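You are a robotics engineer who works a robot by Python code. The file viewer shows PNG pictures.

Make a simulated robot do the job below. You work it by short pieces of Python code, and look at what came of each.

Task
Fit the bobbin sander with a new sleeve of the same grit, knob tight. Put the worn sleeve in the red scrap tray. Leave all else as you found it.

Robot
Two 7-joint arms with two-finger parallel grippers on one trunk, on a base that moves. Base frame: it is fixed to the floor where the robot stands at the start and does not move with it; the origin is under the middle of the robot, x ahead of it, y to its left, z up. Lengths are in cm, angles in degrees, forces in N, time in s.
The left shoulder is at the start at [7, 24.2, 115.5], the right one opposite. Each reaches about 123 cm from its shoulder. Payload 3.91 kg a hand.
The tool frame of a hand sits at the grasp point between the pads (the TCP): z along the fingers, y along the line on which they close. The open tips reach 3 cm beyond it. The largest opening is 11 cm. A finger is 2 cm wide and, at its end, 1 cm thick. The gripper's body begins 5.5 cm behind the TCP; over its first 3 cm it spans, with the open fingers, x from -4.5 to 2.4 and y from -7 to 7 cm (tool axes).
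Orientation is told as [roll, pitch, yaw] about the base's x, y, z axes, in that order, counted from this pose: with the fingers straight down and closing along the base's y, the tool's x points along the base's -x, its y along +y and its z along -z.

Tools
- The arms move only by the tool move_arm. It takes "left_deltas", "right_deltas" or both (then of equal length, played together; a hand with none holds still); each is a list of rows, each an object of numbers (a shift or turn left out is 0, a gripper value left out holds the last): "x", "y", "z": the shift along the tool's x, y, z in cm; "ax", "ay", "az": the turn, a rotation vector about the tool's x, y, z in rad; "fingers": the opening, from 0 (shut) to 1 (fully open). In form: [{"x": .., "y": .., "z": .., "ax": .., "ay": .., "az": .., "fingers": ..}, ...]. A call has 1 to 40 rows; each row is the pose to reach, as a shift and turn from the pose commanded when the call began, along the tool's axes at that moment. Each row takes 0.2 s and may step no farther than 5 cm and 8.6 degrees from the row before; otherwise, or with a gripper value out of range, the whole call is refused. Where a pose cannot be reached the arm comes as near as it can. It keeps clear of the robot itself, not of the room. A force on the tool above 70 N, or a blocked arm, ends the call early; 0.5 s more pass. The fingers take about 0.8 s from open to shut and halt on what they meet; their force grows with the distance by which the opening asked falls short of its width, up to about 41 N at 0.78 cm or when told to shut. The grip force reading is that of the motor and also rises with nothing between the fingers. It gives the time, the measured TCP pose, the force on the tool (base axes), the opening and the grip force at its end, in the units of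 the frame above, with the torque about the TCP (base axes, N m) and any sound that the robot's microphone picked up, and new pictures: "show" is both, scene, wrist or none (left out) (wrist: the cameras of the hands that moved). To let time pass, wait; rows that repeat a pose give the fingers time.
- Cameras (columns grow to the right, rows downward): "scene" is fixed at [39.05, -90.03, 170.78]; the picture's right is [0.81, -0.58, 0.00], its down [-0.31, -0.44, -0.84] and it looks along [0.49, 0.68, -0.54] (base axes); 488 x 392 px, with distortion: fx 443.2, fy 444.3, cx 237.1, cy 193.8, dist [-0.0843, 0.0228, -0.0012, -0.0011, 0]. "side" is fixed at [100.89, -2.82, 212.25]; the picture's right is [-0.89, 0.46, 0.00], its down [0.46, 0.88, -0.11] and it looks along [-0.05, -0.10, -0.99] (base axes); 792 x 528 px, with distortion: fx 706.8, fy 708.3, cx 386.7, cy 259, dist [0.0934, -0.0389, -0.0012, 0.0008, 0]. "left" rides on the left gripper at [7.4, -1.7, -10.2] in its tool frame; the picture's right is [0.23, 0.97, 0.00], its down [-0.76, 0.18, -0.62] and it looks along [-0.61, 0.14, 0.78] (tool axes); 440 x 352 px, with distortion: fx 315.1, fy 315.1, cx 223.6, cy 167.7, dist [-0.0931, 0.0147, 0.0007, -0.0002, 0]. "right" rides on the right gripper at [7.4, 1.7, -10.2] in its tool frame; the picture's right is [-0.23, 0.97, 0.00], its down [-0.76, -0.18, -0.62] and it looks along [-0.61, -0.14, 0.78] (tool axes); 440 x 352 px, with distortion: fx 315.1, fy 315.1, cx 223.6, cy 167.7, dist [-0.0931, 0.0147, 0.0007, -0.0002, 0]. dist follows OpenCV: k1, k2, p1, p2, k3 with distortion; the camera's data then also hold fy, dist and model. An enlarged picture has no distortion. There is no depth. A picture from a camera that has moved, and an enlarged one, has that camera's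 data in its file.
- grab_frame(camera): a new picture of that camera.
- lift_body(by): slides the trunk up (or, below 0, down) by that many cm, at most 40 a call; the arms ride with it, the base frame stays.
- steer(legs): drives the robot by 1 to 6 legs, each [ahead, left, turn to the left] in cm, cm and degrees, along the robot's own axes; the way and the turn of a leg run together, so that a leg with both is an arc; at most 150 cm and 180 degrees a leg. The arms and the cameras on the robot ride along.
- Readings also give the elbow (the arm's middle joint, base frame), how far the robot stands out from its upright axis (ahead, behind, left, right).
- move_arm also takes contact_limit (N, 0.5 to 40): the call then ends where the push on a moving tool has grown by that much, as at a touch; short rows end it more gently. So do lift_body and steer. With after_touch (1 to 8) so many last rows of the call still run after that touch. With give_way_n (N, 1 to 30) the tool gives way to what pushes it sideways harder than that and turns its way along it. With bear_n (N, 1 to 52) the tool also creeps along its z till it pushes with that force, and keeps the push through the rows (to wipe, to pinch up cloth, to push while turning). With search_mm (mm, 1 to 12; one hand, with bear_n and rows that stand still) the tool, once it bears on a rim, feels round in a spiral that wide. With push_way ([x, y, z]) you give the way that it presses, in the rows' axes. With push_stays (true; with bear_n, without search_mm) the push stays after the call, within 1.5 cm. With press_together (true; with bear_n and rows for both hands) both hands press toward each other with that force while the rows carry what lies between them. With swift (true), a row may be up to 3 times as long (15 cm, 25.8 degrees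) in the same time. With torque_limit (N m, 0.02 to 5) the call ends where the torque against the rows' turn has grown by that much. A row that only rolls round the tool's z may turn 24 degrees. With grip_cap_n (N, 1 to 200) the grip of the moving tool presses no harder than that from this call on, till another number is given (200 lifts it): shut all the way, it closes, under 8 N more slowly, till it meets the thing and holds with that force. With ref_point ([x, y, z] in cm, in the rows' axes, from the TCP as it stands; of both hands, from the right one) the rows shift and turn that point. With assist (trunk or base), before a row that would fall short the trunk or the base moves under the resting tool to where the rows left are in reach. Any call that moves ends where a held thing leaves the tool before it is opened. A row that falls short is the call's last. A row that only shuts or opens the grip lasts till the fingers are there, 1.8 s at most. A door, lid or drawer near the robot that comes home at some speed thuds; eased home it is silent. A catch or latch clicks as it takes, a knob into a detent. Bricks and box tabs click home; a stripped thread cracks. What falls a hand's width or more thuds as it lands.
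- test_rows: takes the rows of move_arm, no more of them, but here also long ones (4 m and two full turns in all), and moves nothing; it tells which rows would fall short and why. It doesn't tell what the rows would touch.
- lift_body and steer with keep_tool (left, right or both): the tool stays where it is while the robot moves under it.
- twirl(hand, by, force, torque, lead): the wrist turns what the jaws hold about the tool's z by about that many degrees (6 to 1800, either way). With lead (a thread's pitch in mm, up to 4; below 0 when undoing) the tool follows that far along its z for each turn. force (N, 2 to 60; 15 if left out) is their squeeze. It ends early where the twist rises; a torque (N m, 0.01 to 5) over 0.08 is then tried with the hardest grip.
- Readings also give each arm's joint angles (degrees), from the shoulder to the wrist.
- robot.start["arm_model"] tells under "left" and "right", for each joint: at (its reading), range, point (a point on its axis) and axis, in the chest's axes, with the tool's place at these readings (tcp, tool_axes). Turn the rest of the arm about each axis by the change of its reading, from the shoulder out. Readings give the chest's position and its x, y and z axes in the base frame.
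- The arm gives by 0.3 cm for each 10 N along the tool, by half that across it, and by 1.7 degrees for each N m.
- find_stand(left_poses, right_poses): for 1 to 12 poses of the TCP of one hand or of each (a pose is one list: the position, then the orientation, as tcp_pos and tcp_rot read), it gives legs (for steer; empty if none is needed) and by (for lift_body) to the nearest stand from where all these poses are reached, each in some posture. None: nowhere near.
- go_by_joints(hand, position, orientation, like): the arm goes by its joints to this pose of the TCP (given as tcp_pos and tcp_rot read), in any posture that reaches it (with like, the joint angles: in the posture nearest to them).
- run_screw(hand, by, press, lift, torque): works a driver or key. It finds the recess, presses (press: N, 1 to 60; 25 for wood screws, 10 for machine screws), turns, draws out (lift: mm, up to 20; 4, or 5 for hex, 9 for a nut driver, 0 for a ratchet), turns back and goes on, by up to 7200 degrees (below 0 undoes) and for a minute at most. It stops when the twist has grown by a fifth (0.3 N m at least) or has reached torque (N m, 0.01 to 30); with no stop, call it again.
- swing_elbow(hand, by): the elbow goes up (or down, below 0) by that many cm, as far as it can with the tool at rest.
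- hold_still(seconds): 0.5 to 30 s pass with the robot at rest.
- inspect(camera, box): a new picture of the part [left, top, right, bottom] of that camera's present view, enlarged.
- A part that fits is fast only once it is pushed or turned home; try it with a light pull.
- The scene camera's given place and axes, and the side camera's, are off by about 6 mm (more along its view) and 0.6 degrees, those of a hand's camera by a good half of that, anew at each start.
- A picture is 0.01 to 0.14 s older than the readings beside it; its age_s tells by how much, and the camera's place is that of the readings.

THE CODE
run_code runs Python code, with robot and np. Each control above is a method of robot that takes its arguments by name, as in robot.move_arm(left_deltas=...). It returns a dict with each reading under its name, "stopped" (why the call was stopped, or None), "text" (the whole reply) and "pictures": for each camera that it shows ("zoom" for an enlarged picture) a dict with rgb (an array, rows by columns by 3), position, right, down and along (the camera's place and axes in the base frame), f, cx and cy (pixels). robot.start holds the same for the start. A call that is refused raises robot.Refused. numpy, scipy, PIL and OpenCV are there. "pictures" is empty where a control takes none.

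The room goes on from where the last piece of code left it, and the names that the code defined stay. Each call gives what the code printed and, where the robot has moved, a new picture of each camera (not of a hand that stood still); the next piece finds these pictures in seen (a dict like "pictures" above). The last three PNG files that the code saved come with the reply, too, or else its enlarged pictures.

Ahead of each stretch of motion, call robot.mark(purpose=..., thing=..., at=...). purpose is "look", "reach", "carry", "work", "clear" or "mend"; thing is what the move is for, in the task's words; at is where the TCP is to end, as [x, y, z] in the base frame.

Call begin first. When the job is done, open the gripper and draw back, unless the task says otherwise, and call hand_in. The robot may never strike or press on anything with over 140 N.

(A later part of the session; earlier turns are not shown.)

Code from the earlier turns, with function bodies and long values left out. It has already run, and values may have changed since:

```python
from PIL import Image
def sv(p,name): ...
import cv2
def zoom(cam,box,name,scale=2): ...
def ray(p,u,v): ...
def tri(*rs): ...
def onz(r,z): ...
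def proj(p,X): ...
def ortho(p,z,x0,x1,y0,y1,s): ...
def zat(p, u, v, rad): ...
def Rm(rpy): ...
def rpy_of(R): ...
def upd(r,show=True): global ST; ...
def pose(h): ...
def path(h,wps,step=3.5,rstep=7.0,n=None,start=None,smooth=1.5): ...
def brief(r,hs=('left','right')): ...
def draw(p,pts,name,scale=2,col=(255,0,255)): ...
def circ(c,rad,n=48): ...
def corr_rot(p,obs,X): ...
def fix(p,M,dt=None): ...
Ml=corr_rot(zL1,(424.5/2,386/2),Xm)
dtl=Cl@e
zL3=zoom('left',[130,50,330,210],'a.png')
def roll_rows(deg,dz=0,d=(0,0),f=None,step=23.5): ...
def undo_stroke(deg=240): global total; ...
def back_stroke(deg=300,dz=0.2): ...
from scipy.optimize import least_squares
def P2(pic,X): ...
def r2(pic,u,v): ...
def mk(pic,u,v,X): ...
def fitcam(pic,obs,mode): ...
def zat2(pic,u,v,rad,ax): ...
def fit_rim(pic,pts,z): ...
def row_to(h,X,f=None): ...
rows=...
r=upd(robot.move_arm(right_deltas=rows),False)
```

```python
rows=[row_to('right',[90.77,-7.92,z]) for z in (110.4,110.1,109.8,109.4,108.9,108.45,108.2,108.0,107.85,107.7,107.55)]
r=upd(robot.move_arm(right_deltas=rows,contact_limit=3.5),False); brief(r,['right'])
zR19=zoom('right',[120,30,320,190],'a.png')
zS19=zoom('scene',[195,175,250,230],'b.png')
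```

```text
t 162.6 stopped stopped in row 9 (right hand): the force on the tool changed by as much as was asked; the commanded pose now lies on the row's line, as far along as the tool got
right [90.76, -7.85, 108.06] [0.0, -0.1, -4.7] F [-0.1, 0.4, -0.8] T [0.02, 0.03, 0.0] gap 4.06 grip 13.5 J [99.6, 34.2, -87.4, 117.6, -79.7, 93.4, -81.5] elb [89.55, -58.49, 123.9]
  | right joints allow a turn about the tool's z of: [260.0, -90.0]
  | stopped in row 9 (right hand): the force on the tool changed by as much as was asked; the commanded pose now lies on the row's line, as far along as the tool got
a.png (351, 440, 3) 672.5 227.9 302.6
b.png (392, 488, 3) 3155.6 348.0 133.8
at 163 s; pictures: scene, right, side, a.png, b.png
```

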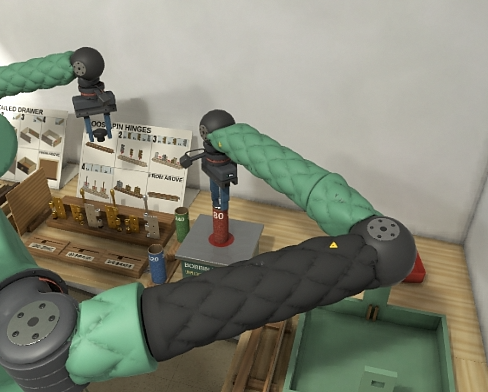

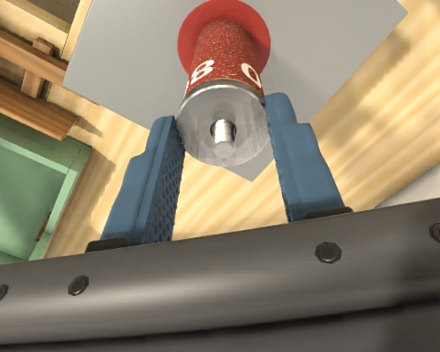

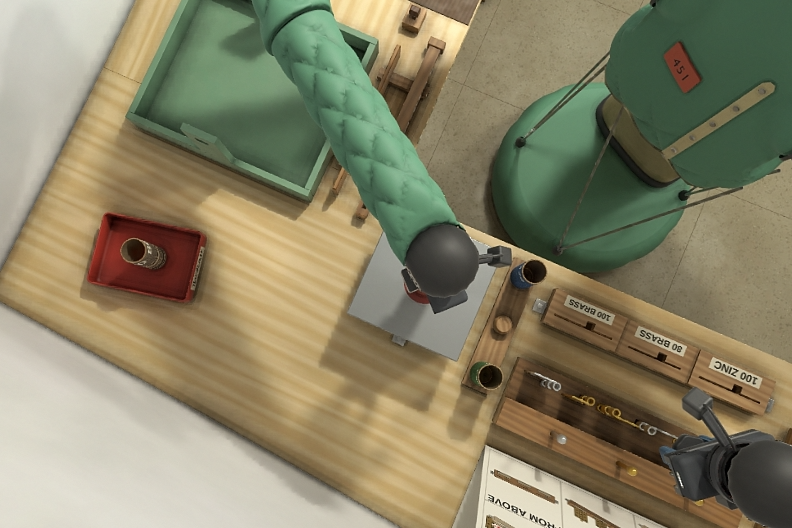

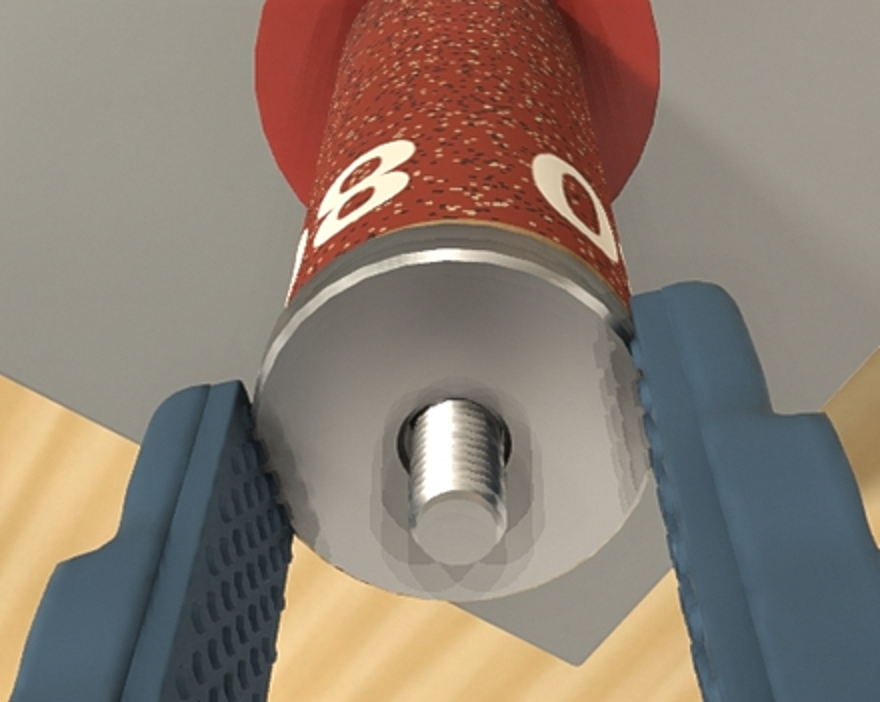

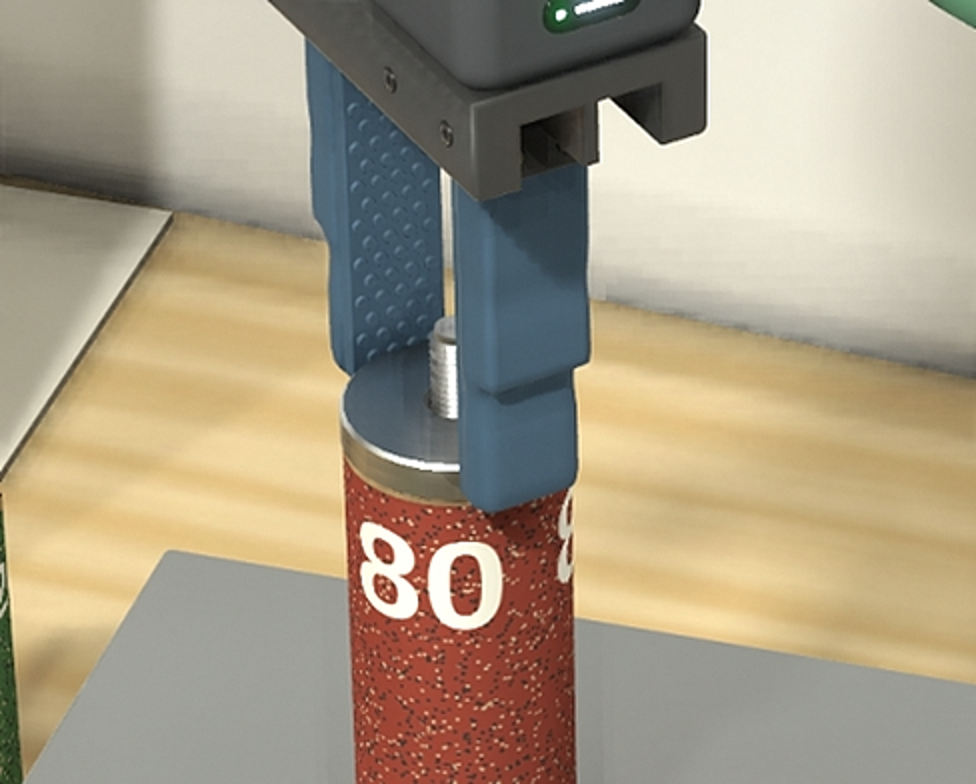

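```python
robot.mark(purpose='clear',thing='washer',at=[90.8,-9,113])
r=upd(robot.move_arm(right_deltas=[dict(fingers=0.58)]),False)
robot.mark(purpose='carry',thing='knob of the bobbin sander',at=[90.81,-7.82,111.4])
n=14
rr=path('right',[([90.8,-8,113.5],None,0.62),([97,-43,123],[0,0,0],1.0)],n=n,smooth=0.7)
rl=path('left',[([89.5,-5,116],None,None),([90.81,-7.82,114],[0,0,79.5],None),([90.81,-7.82,111.5],None,None)],n=n,smooth=0.8)
hold=[dict()]*3
rl=[dict(x=0.0)]*3+rl; rr=rr+[rr[-1]]*3
print(robot.test_rows(left_deltas=rl,right_deltas=rr)['text'])
r=upd(robot.move_arm(left_deltas=rl,right_deltas=rr),False); brief(r)
zS20=zoom('scene',[190,160,255,225],'b.png')
zL20=zoom('left',[130,10,330,190],'a.png')
```

```text
every row is in reach
t 167.9 stopped None
left [90.7, -7.67, 111.42] [0.2, 0.0, 79.1] F [0.0, -0.5, -1.1] T [-0.01, -0.03, 0.02] gap 4.03 grip 21.8 J [111.7, 29.2, -97.2, 114.4, 108.4, -85.4, 152.7] elb [71.78, 39.31, 133.86]
right [96.65, -43.13, 123.06] [0.1, 0.1, -0.5] F [0.2, 0.6, 0.2] T [-0.01, 0.02, -0.01] gap 10.86 grip 0.1 J [106.5, 66.2, -78.7, 114.7, -72.4, 110.5, -117.3] elb [70.83, -82.45, 123.89]
  | left joints allow a turn about the tool's z of: [320.0, -20.0]
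  | right joints allow a turn about the tool's z of: [290.0, -50.0]
b.png (392, 488, 3) 2673.4 332.1 203.6
a.png (351, 440, 3) 594.2 207.1 308.2
at 168 s; pictures: scene, right, left, side, b.png, a.png
```

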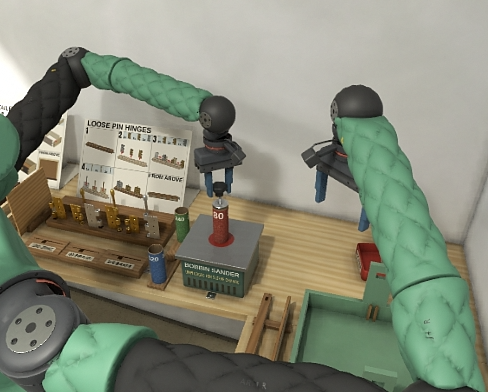

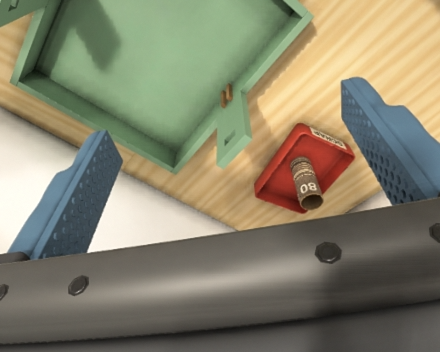

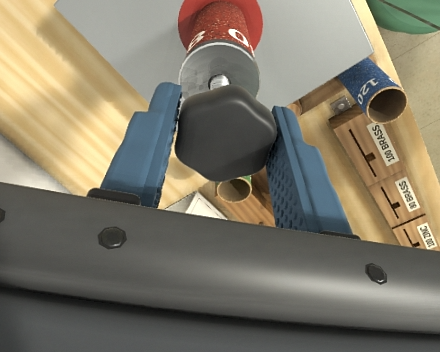

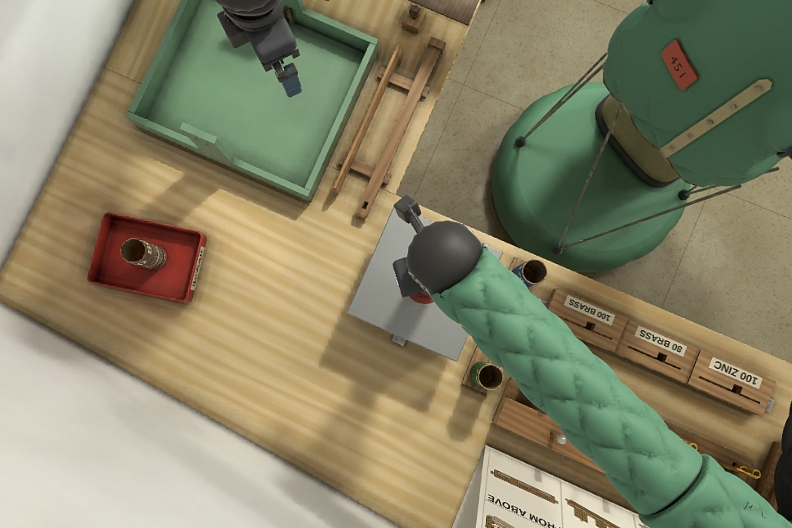

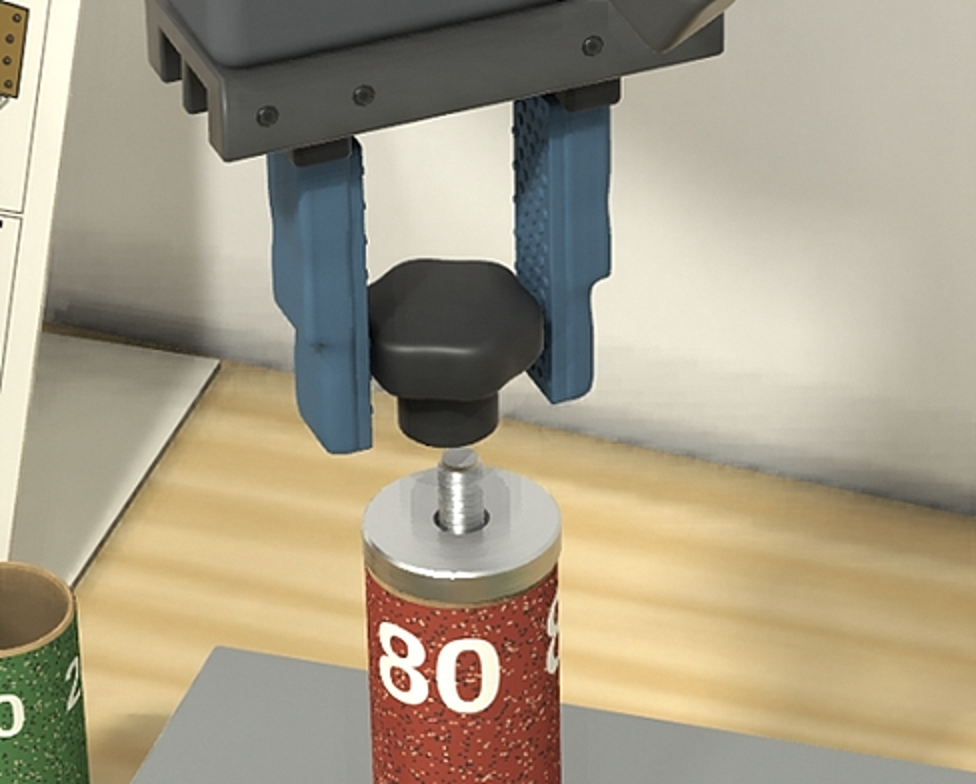

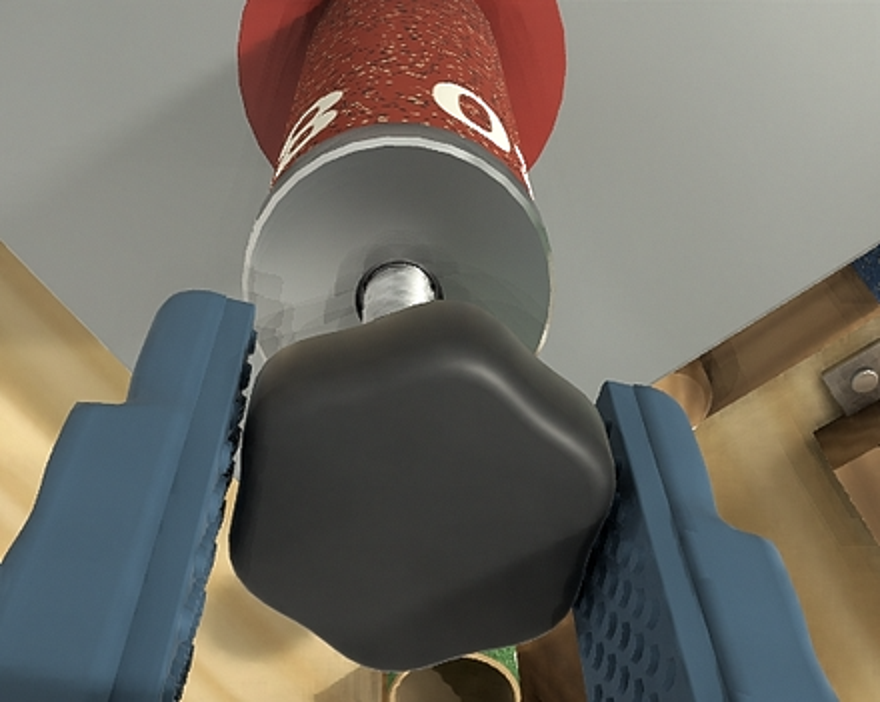

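```python
p,R=pose('left')
zL21=zoom('left',[170,40,280,130],'a.png')
zS21=zoom('scene',[205,180,238,212],'b.png')
def outline_center(pic,pts,z):
    Q=np.array([onz(r2(pic,u,v),z)[:2] for u,v in pts]); return Q.mean(0), np.linalg.norm(Q-Q.mean(0),axis=1).round(2)
for nm,c in (('rot',(Ml,None)),('tr',(np.eye(3),dtl))):
    # reference: knob on the stud (zL3), far lobes = top face; washer near arc
    q=fix(zL3,*c)
    k3=np.array([onz(r2(q,u,v),108.3)[:2] for u,v in [(199,445),(388,591),(577,535),(635,372)]])
    w3=fit_rim(q,[(415,72),(300,100),(530,108),(250,143),(590,175),(611,250)],105.45)[0]
    q=fix(zL20,*c)
    k20=np.array([onz(r2(q,u,v),108.3+111.42-108.96-0.04)[:2] for u,v in [(229,540),(398,669),(565,620),(616,476)]])
    w20=fit_rim(q,[(398,137),(300,167),(495,172),(243,280),(552,270),(540,345)],105.45)[0]
    def cf(k): return least_squares(lambda a: np.linalg.norm(k-a,axis=1)-2.15,k.mean(0)).x
    print(nm,'ref washer-knob',(w3[:2]-cf(k3)).round(2),w3[2],'now washer-knob',(w20[:2]-cf(k20)).round(2),w20[2],'stud base',(onz(r2(q,398,297),105.5)[:2]-cf(k20)).round(2))
```

```text
a.png (351, 440, 3) 1196.1 214.3 494.1
b.png (392, 488, 3) 5434.1 435.5 168.5
rot ref washer-knob [ 0.04 -0.24] 2.297 now washer-knob [ 0.3  -0.36] 2.243 stud base [ 0.3  -0.38]
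tr ref washer-knob [ 0.05 -0.24] 2.291 now washer-knob [ 0.35 -0.41] 2.238 stud base [ 0.34 -0.44]
at 168 s; pictures: a.png, b.png
```

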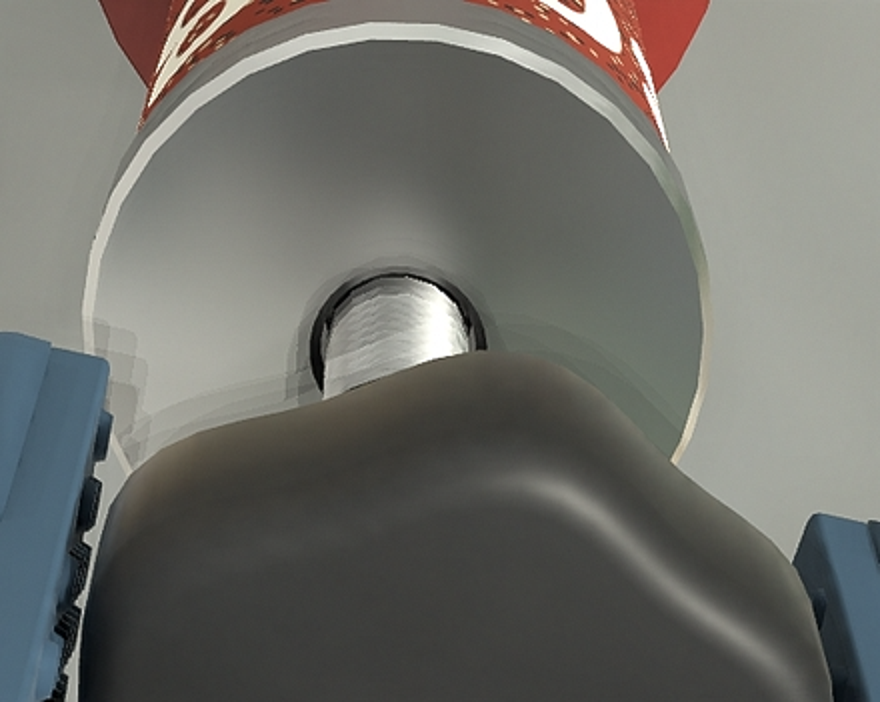

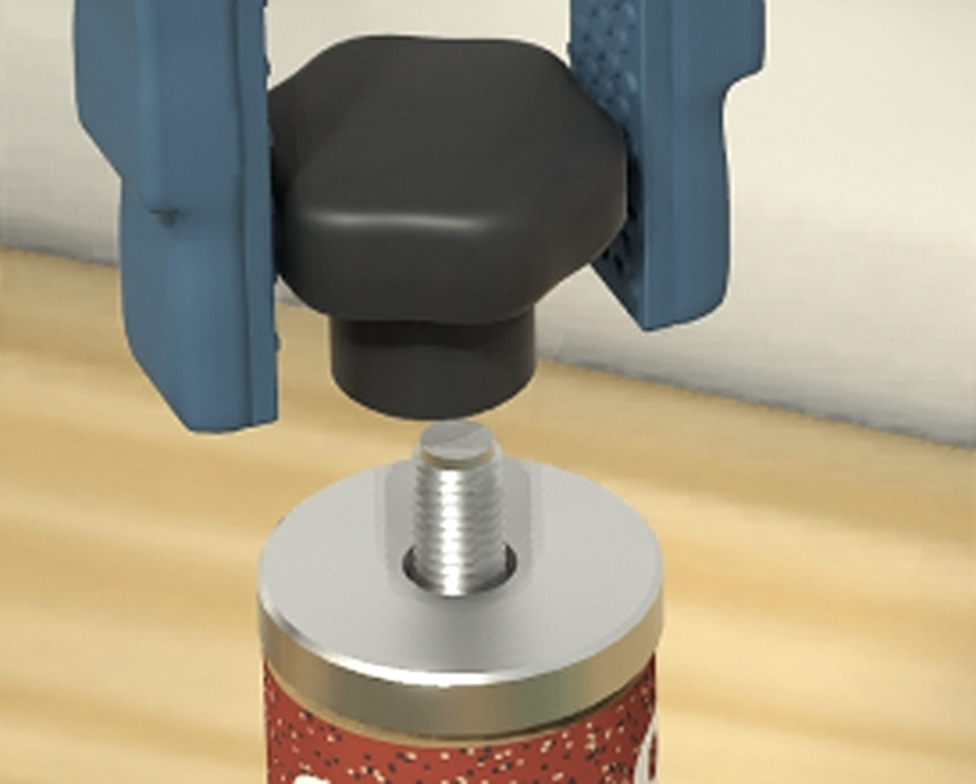

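```python
p,R=pose('left'); K=p[:2]+np.array([0.22,-0.11])
robot.mark(purpose='carry',thing='knob of the bobbin sander',at=[*K,109.5])
rows=[row_to('left',[*K,z]) for z in (111.2,110.9,110.6,110.3,110.0,109.8,109.6,109.45,109.3,109.15)]
r=upd(robot.move_arm(left_deltas=rows,contact_limit=4),False); brief(r,['left'])
zS22=zoom('scene',[205,180,238,212],'b.png')
zL22=zoom('left',[130,50,330,210],'a.png')
```

```text
t 169.6 stopped stopped in row 6 (left hand): the force on the tool changed by as much as was asked; the commanded pose now lies on the row's line, as far along as the tool got
left [90.84, -7.81, 110.44] [0.2, 0.0, 79.1] F [-0.3, 0.3, -0.2] T [-0.02, -0.01, -0.01] gap 4.03 grip 22.0 J [110.9, 29.1, -97.5, 114.5, 107.5, -84.9, 152.9] elb [72.27, 39.11, 133.33]
  | left joints allow a turn about the tool's z of: [320.0, -20.0]
  | stopped in row 6 (left hand): the force on the tool changed by as much as was asked; the commanded pose now lies on the row's line, as far along as the tool got
b.png (392, 488, 3) 5434.1 435.5 168.5
a.png (351, 440, 3) 675.9 205.6 258.9
at 170 s; pictures: scene, left, side, b.png, a.png
```

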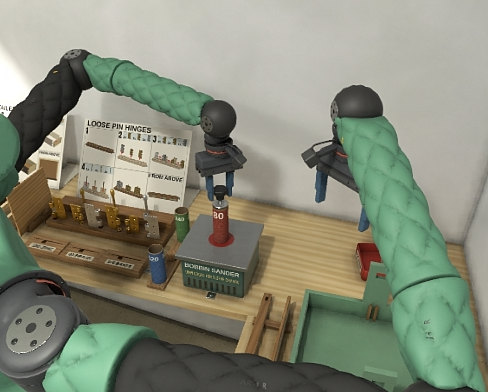

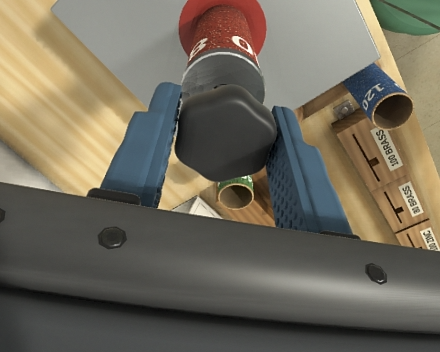

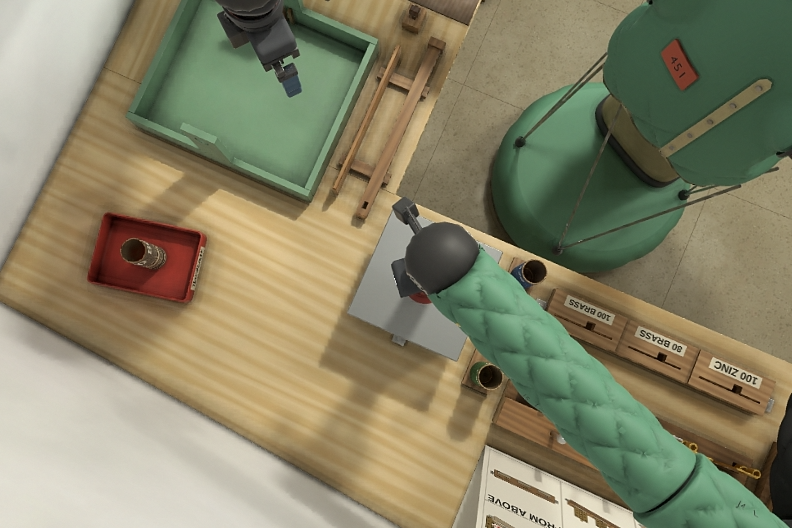

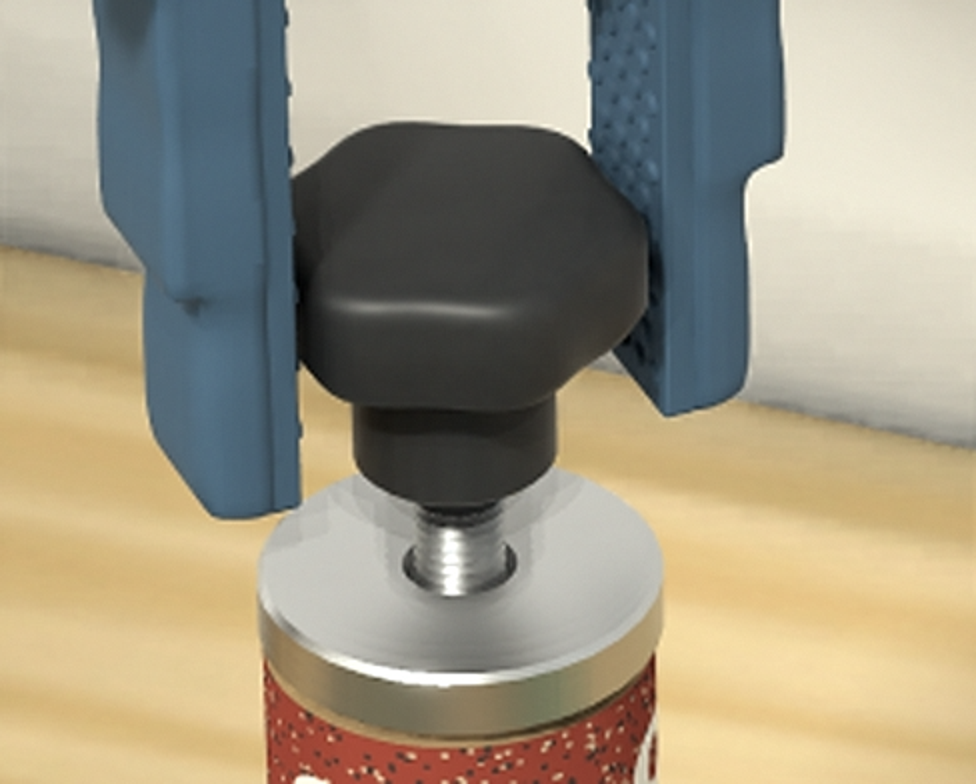

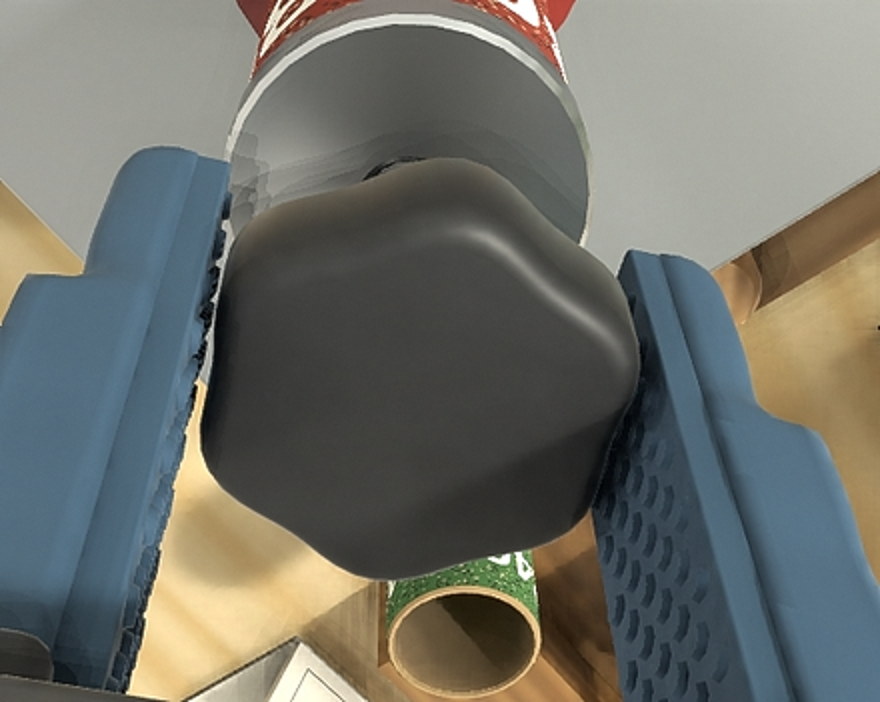

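```python
p,R=pose('left')
def cf(k): return least_squares(lambda a: np.linalg.norm(k-a,axis=1)-2.15,k.mean(0)).x
def edge_refine(pic,center,z,rad,angs,win=0.15):
    """find strongest radial edge near a circle on plane z"""
    g=pic['rgb'].astype(float)
    out=[]
    for a in np.radians(angs):
        rs=np.linspace(rad-win,rad+win,61)
        uv=np.array([proj(pic,[center[0]+r_*np.cos(a),center[1]+r_*np.sin(a),z]) for r_ in rs])
        if uv.min()<1 or uv[:,1].max()>g.shape[0]-2: continue
        v=cv2.remap(g.astype('f4'),uv[:,0].astype('f4')[None],uv[:,1].astype('f4')[None],cv2.INTER_LINEAR)[0]
        out.append(v)
    return np.array(out)
ims=[]
for pic,zt in ((zL3,108.96),(zL22,110.40)):
    q=fix(pic,np.eye(3),dtl)
    im=ortho(q,105.45,87.8,93.8,-10.8,-4.8,80)
    for t in range(0,480,40): 
        im[t,::4]=(255,255,0); im[::4,t]=(255,255,0)
    ims.append(im[:480,:480])
Image.fromarray(np.hstack(ims)).save('a.png')
for nm,c in (('rot',(Ml,None)),('tr',(np.eye(3),dtl))):
    q=fix(zL22,*c)
    k=np.array([onz(r2(q,u,v),108.3+110.44-108.96-0.04)[:2] for u,v in [(202,440),(388,580),(580,524),(640,362)]])
    w=fit_rim(q,[(408,14),(300,45),(516,48),(250,95),(570,103),(594,175),(224,165)],105.45)
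    print(nm,cf(k).round(2),w,(w[0][:2]-cf(k)).round(2))
```

```text
rot [90.45 -7.55] (array([90.546, -7.783,  2.265]), np.float64(0.014)) [ 0.1  -0.23]
tr [90.44 -7.56] (array([90.572, -7.808,  2.271]), np.float64(0.014)) [ 0.14 -0.25]
at 170 s; pictures: a.png
```

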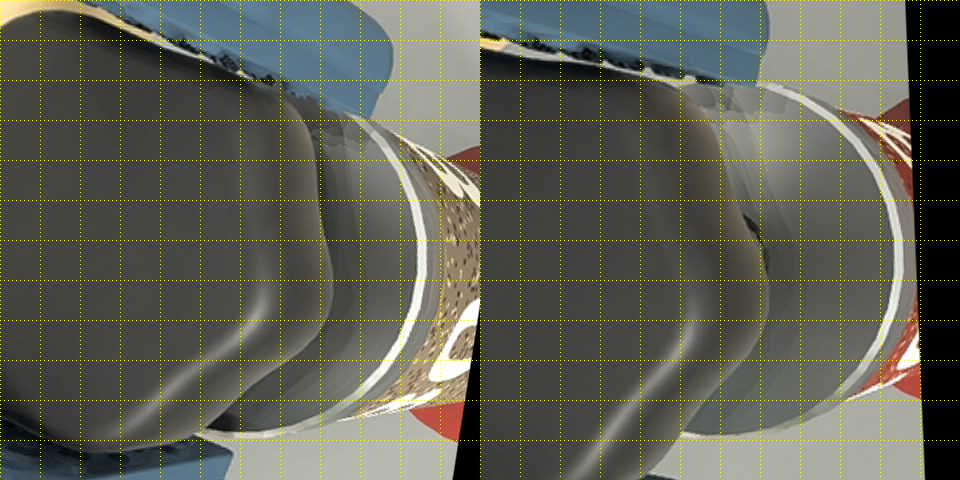

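```python
robot.mark(purpose='work',thing='knob of the bobbin sander',at=[90.85,-7.8,109.5])
r=upd(robot.move_arm(left_deltas=[dict(x=0.0)]*4,bear_n=6,search_mm=3,grip_cap_n=35),False); brief(r,['left'])
zS23=zoom('scene',[205,180,238,212],'b.png')
zL23=zoom('left',[130,50,330,210],'a.png')
```

```text
t 174.7 stopped stopped in row 4 (left hand): it sank and bears again, or is held from two sides; the commanded pose is now the measured one
left [90.9, -7.76, 109.41] [0.2, 0.0, 79.2] F [3.2, -2.1, -2.4] T [-0.02, -0.02, 0.03] gap 4.01 grip 32.3 J [110.2, 29.1, -97.6, 114.8, 106.7, -84.7, 153.2] elb [72.26, 39.37, 132.4]
  | left joints allow a turn about the tool's z of: [320.0, -20.0]
  | the left tool went since the first touch: [0.0, 0.0, 0.0]
  | stopped in row 4 (left hand): it sank and bears again, or is held from two sides; the commanded pose is now the measured one
b.png (392, 488, 3) 5434.1 435.5 168.5
a.png (351, 440, 3) 675.9 205.6 258.9
at 175 s; pictures: scene, left, side, b.png, a.png
```

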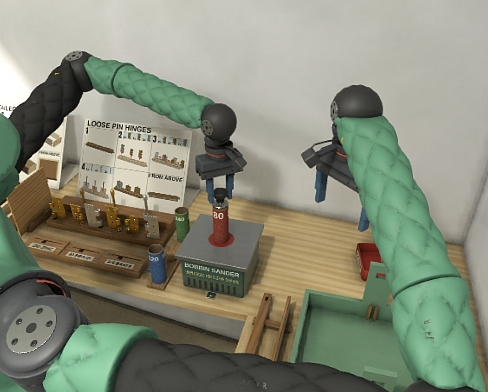

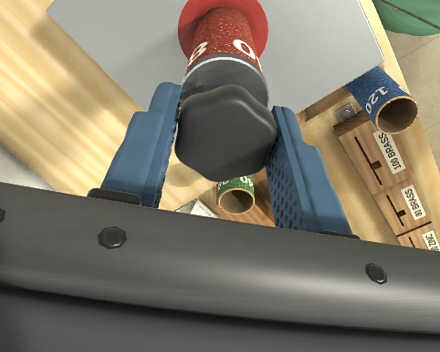

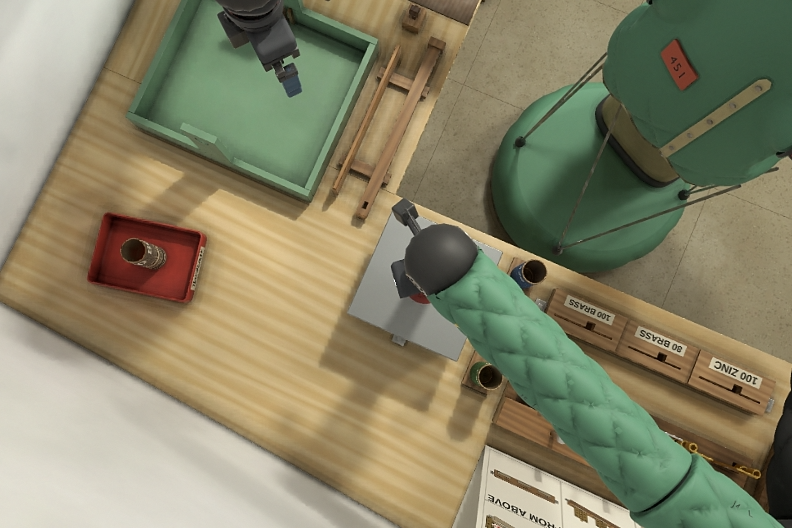

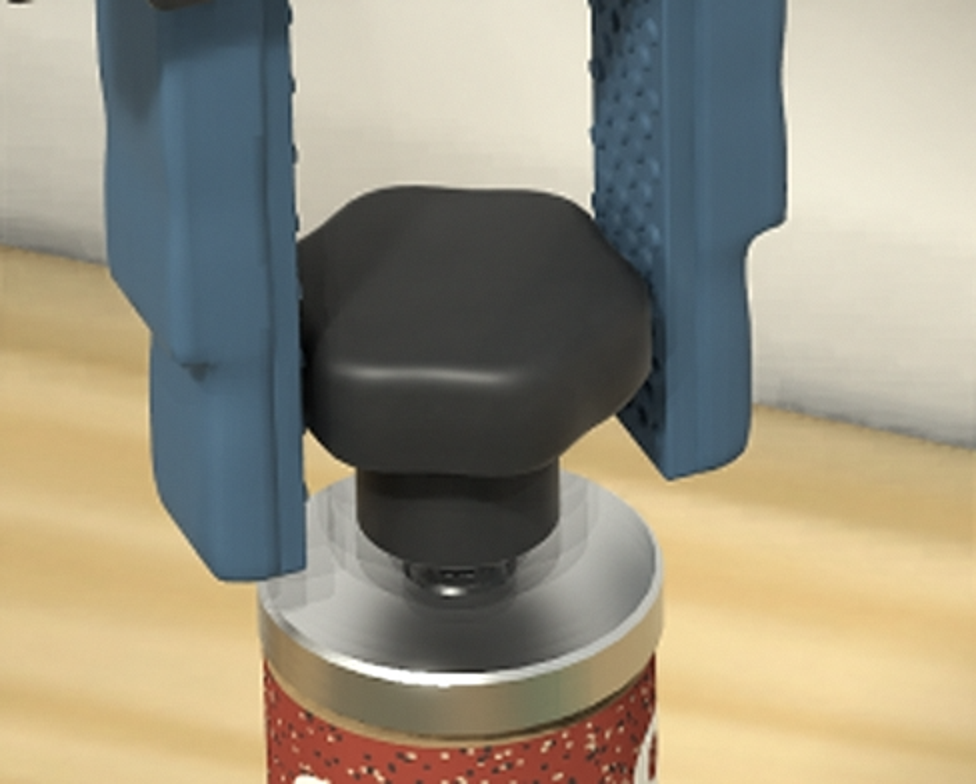

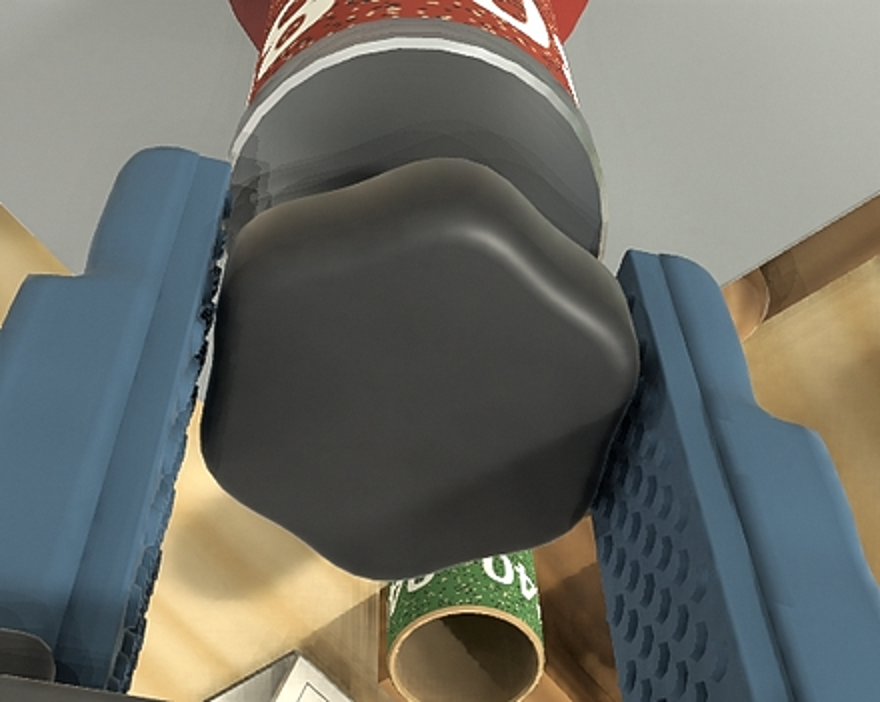

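```python
robot.mark(purpose='work',thing='knob of the bobbin sander',at=[90.9,-7.8,109.3])
p,R=pose('left'); d=R.T@np.array([0.04,-0.03,-0.18])
rows=[dict(x=d[0],y=d[1],z=d[2])]
for q in roll_rows(300,0.125):
    rows.append(dict(x=d[0],y=d[1],z=d[2]+q['z'],az=q['az']))
r=upd(robot.move_arm(left_deltas=rows,torque_limit=0.5,grip_cap_n=25),False); brief(r,['left'])
if not r['stopped']:
    r=upd(robot.move_arm(left_deltas=[dict(z=-0.3)]*3),False); brief(r,['left'])
zS24=zoom('scene',[205,180,238,212],'b.png')
```

```text
t 178.0 stopped None
left [90.74, -7.72, 109.45] [0.2, -0.1, 139.3] F [1.3, -1.5, 3.9] T [0.04, -0.04, 0.04] gap 4.01 grip 25.6 J [93.4, 28.6, -78.8, 114.8, 98.0, -100.2, -143.3] elb [75.41, 38.88, 119.86]
  | left joints allow a turn about the tool's z of: [20.0, -320.0]
t 178.7 stopped None
left [90.74, -7.72, 109.45] [0.2, -0.1, 139.3] F [1.3, -0.1, -5.0] T [-0.04, -0.04, 0.02] gap 4.01 grip 24.7 J [93.4, 28.6, -78.8, 114.8, 98.0, -100.2, -143.3] elb [75.41, 38.88, 119.86]
  | left joints allow a turn about the tool's z of: [20.0, -320.0]
b.png (392, 488, 3) 5434.1 435.5 168.5
at 179 s; pictures: scene, left, side, b.png
```

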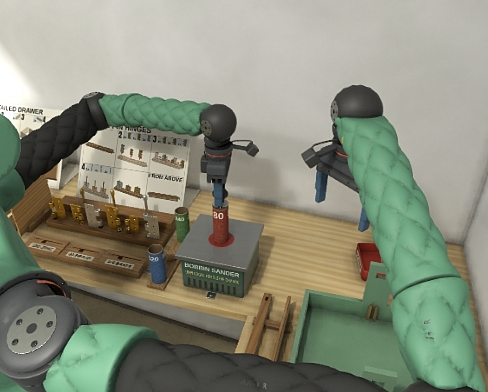

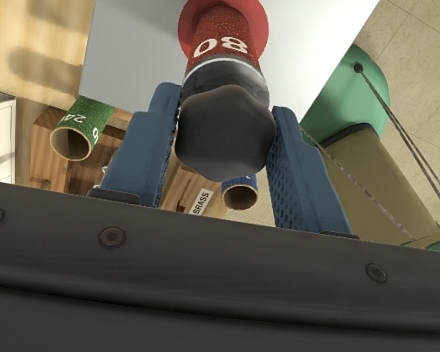

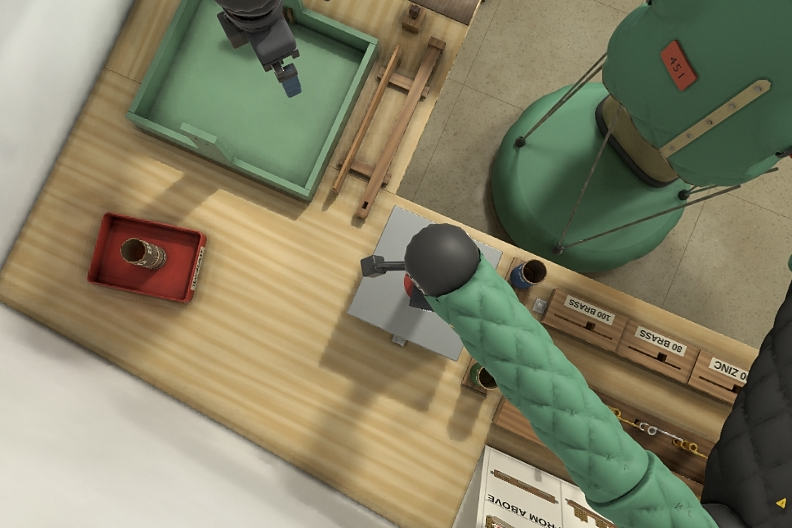

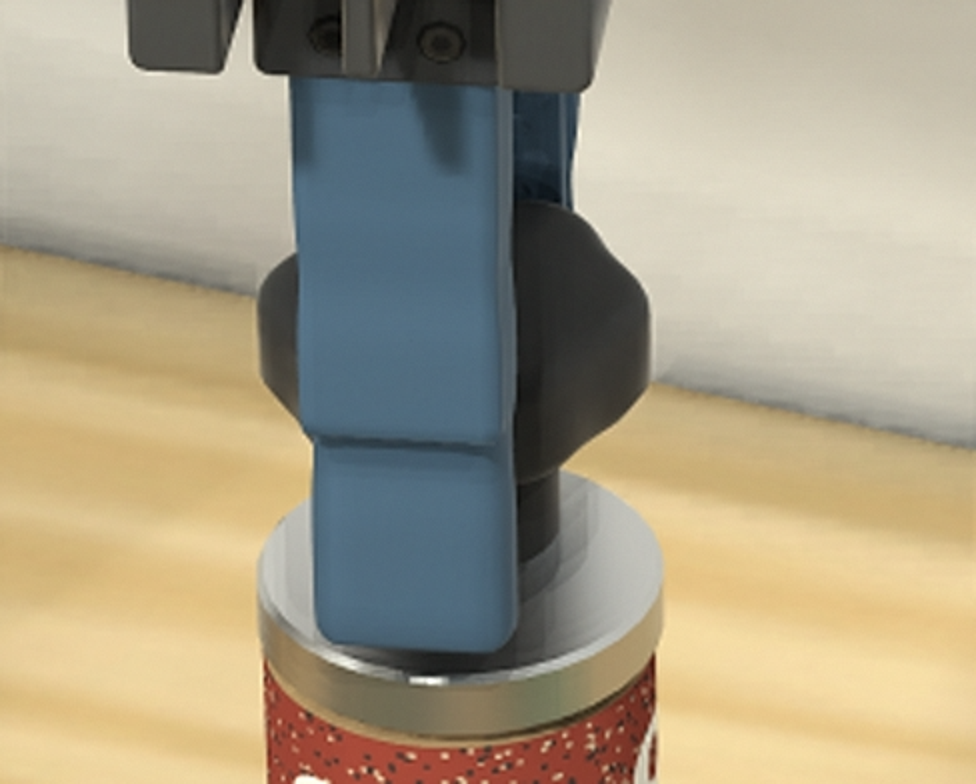

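```python
tot=300
def back2(deg,dz=0.0,d=(0,0)):
    rows=[dict(z=dz,fingers=0.47)]*2+[dict(q,z=dz) for q in roll_rows(-deg,0,d,f=0.47)]
    return upd(robot.move_arm(left_deltas=rows),False)
def in_stroke(deg,step=23.5,lim=0.3,cap=20):
    rows=[dict(fingers=0.0)]+roll_rows(deg,0.15*deg/360,f=0.0,step=step)
    r=upd(robot.move_arm(left_deltas=rows,grip_cap_n=cap,torque_limit=lim),False); brief(r,['left']); return r
robot.mark(purpose='work',thing='knob of the bobbin sander',at=[90.8,-7.8,109.0])
dz=0.17
for i in range(3):
    r=back2(300,dz); dz=0
    print('back',r['stopped'],r['left_tcp_pos'],r['left_tcp_rot'],r['left_elbow'])
    if r['stopped']: break
    r=in_stroke(300)
    if r['stopped']: break
    tot+=300
print(tot)
zS25=zoom('scene',[205,180,238,212],'b.png')
```

```text
back None [90.79, -7.77, 109.32] [0.2, -0.1, 79.6] [72.5, 39.26, 132.11]
t 186.4 stopped None
left [90.84, -7.83, 109.19] [0.1, -0.1, 139.1] F [-1.9, -4.1, 0.1] T [-0.07, -0.07, 0.01] gap 3.99 grip 19.3 J [93.1, 28.7, -79.1, 115.0, 97.4, -99.9, -143.5] elb [75.54, 39.6, 119.87]
  | left joints allow a turn about the tool's z of: [20.0, -320.0]
back None [90.75, -7.65, 109.23] [0.2, 0.0, 79.5] [72.69, 39.43, 132.06]
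t 194.7 stopped None
left [90.76, -7.87, 109.07] [0.2, -0.2, 139.0] F [-0.5, -4.4, 0.5] T [-0.01, -0.04, 0.05] gap 4.05 grip 19.9 J [92.9, 28.7, -78.9, 114.9, 97.4, -100.1, -143.7] elb [75.21, 39.32, 119.48]
  | left joints allow a turn about the tool's z of: [20.0, -320.0]
back None [90.91, -7.73, 109.14] [0.3, -0.2, 79.4] [72.95, 39.49, 130.74]
t 203.7 stopped None
left [90.74, -7.83, 109.22] [0.1, -0.1, 139.2] F [-1.7, -3.1, 1.6] T [-0.02, -0.04, 0.03] gap 4.03 grip 20.2 J [92.2, 28.6, -78.4, 115.1, 96.8, -100.4, -143.4] elb [75.39, 39.08, 119.22]
  | left joints allow a turn about the tool's z of: [20.0, -320.0]
1200
b.png (392, 488, 3) 5434.1 435.5 168.5
at 204 s; pictures: scene, left, side, b.png
```

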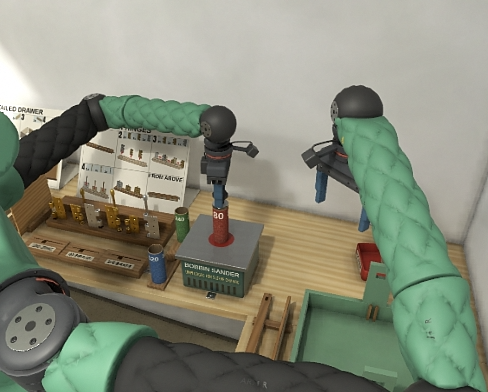

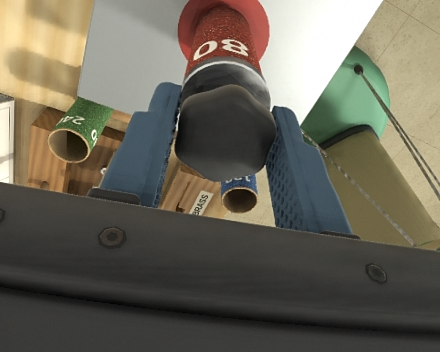

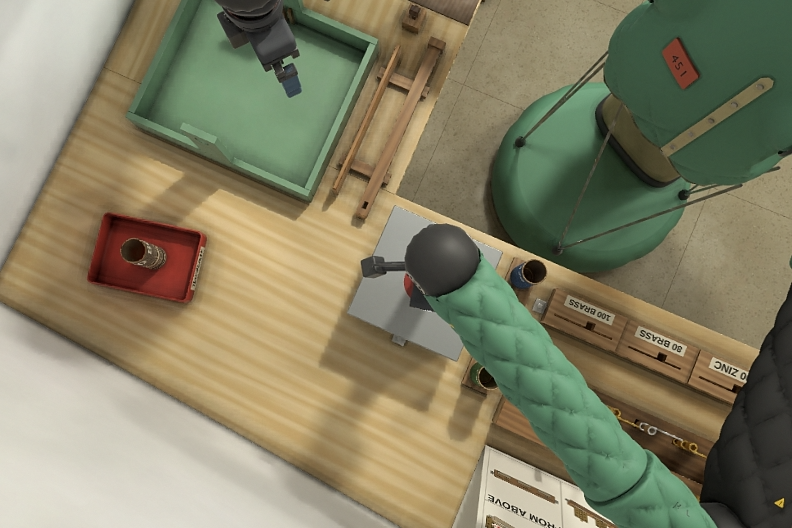

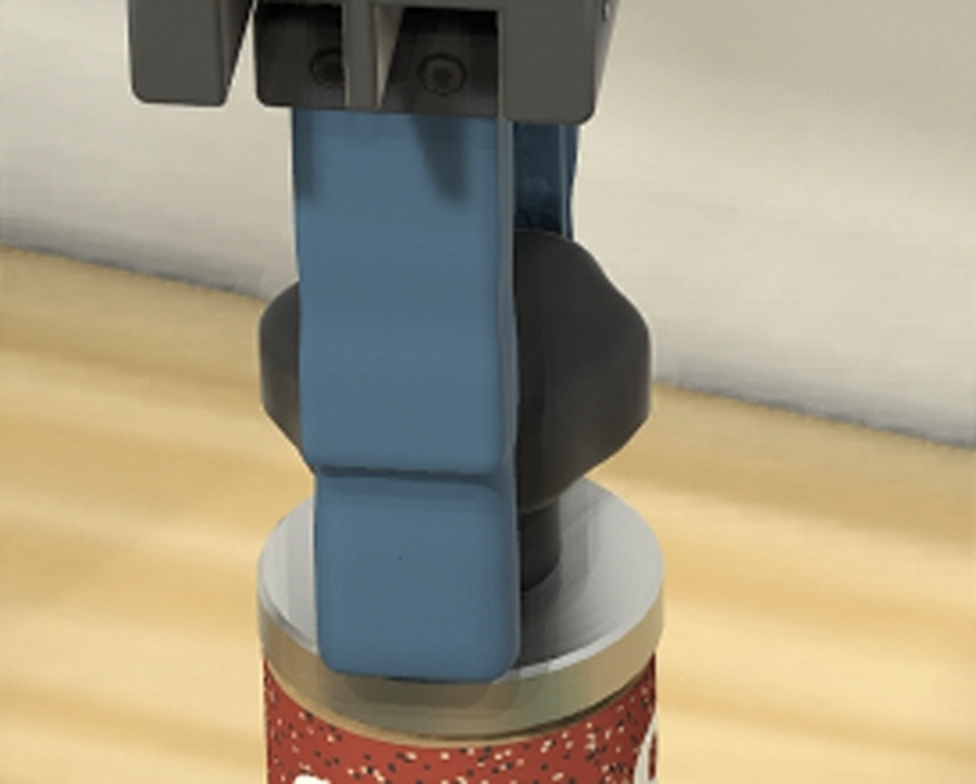

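```python
robot.mark(purpose='work',thing='knob of the bobbin sander',at=[90.8,-7.8,108.95])
r=back2(300); print('back',r['stopped'],r['left_tcp_pos'],r['left_tcp_rot'],r['left_elbow'])
y0=r['left_tcp_rot'][2]
r=in_stroke(300,step=10,lim=0.3,cap=200)
print('turned',(y0-r['left_tcp_rot'][2])%360)
zS26=zoom('scene',[205,180,238,212],'b.png')
zL26=zoom('left',[130,50,330,210],'a.png')
```

```text
back None [90.94, -7.77, 109.0] [0.3, 0.0, 79.4] [72.95, 39.43, 130.59]
t 214.2 stopped stopped in row 29 (left hand): the torque grew by the amount asked; the commanded pose is now the measured one
left [90.7, -7.92, 108.93] [0.2, -0.1, -177.6] F [0.2, -5.8, 2.6] T [0.78, -0.05, -0.32] gap 4.01 grip 40.7 J [93.7, 28.9, -80.2, 115.2, 97.7, -98.6, -100.4] elb [75.22, 39.68, 120.05]
  | left joints allow a turn about the tool's z of: [70.0, -310.0]
  | stopped in row 29 (left hand): the torque grew by the amount asked; the commanded pose is now the measured one
turned 257.0
b.png (392, 488, 3) 5434.1 435.5 168.5
a.png (351, 440, 3) 675.9 205.6 258.9
at 214 s; pictures: scene, left, side, b.png, a.png
```

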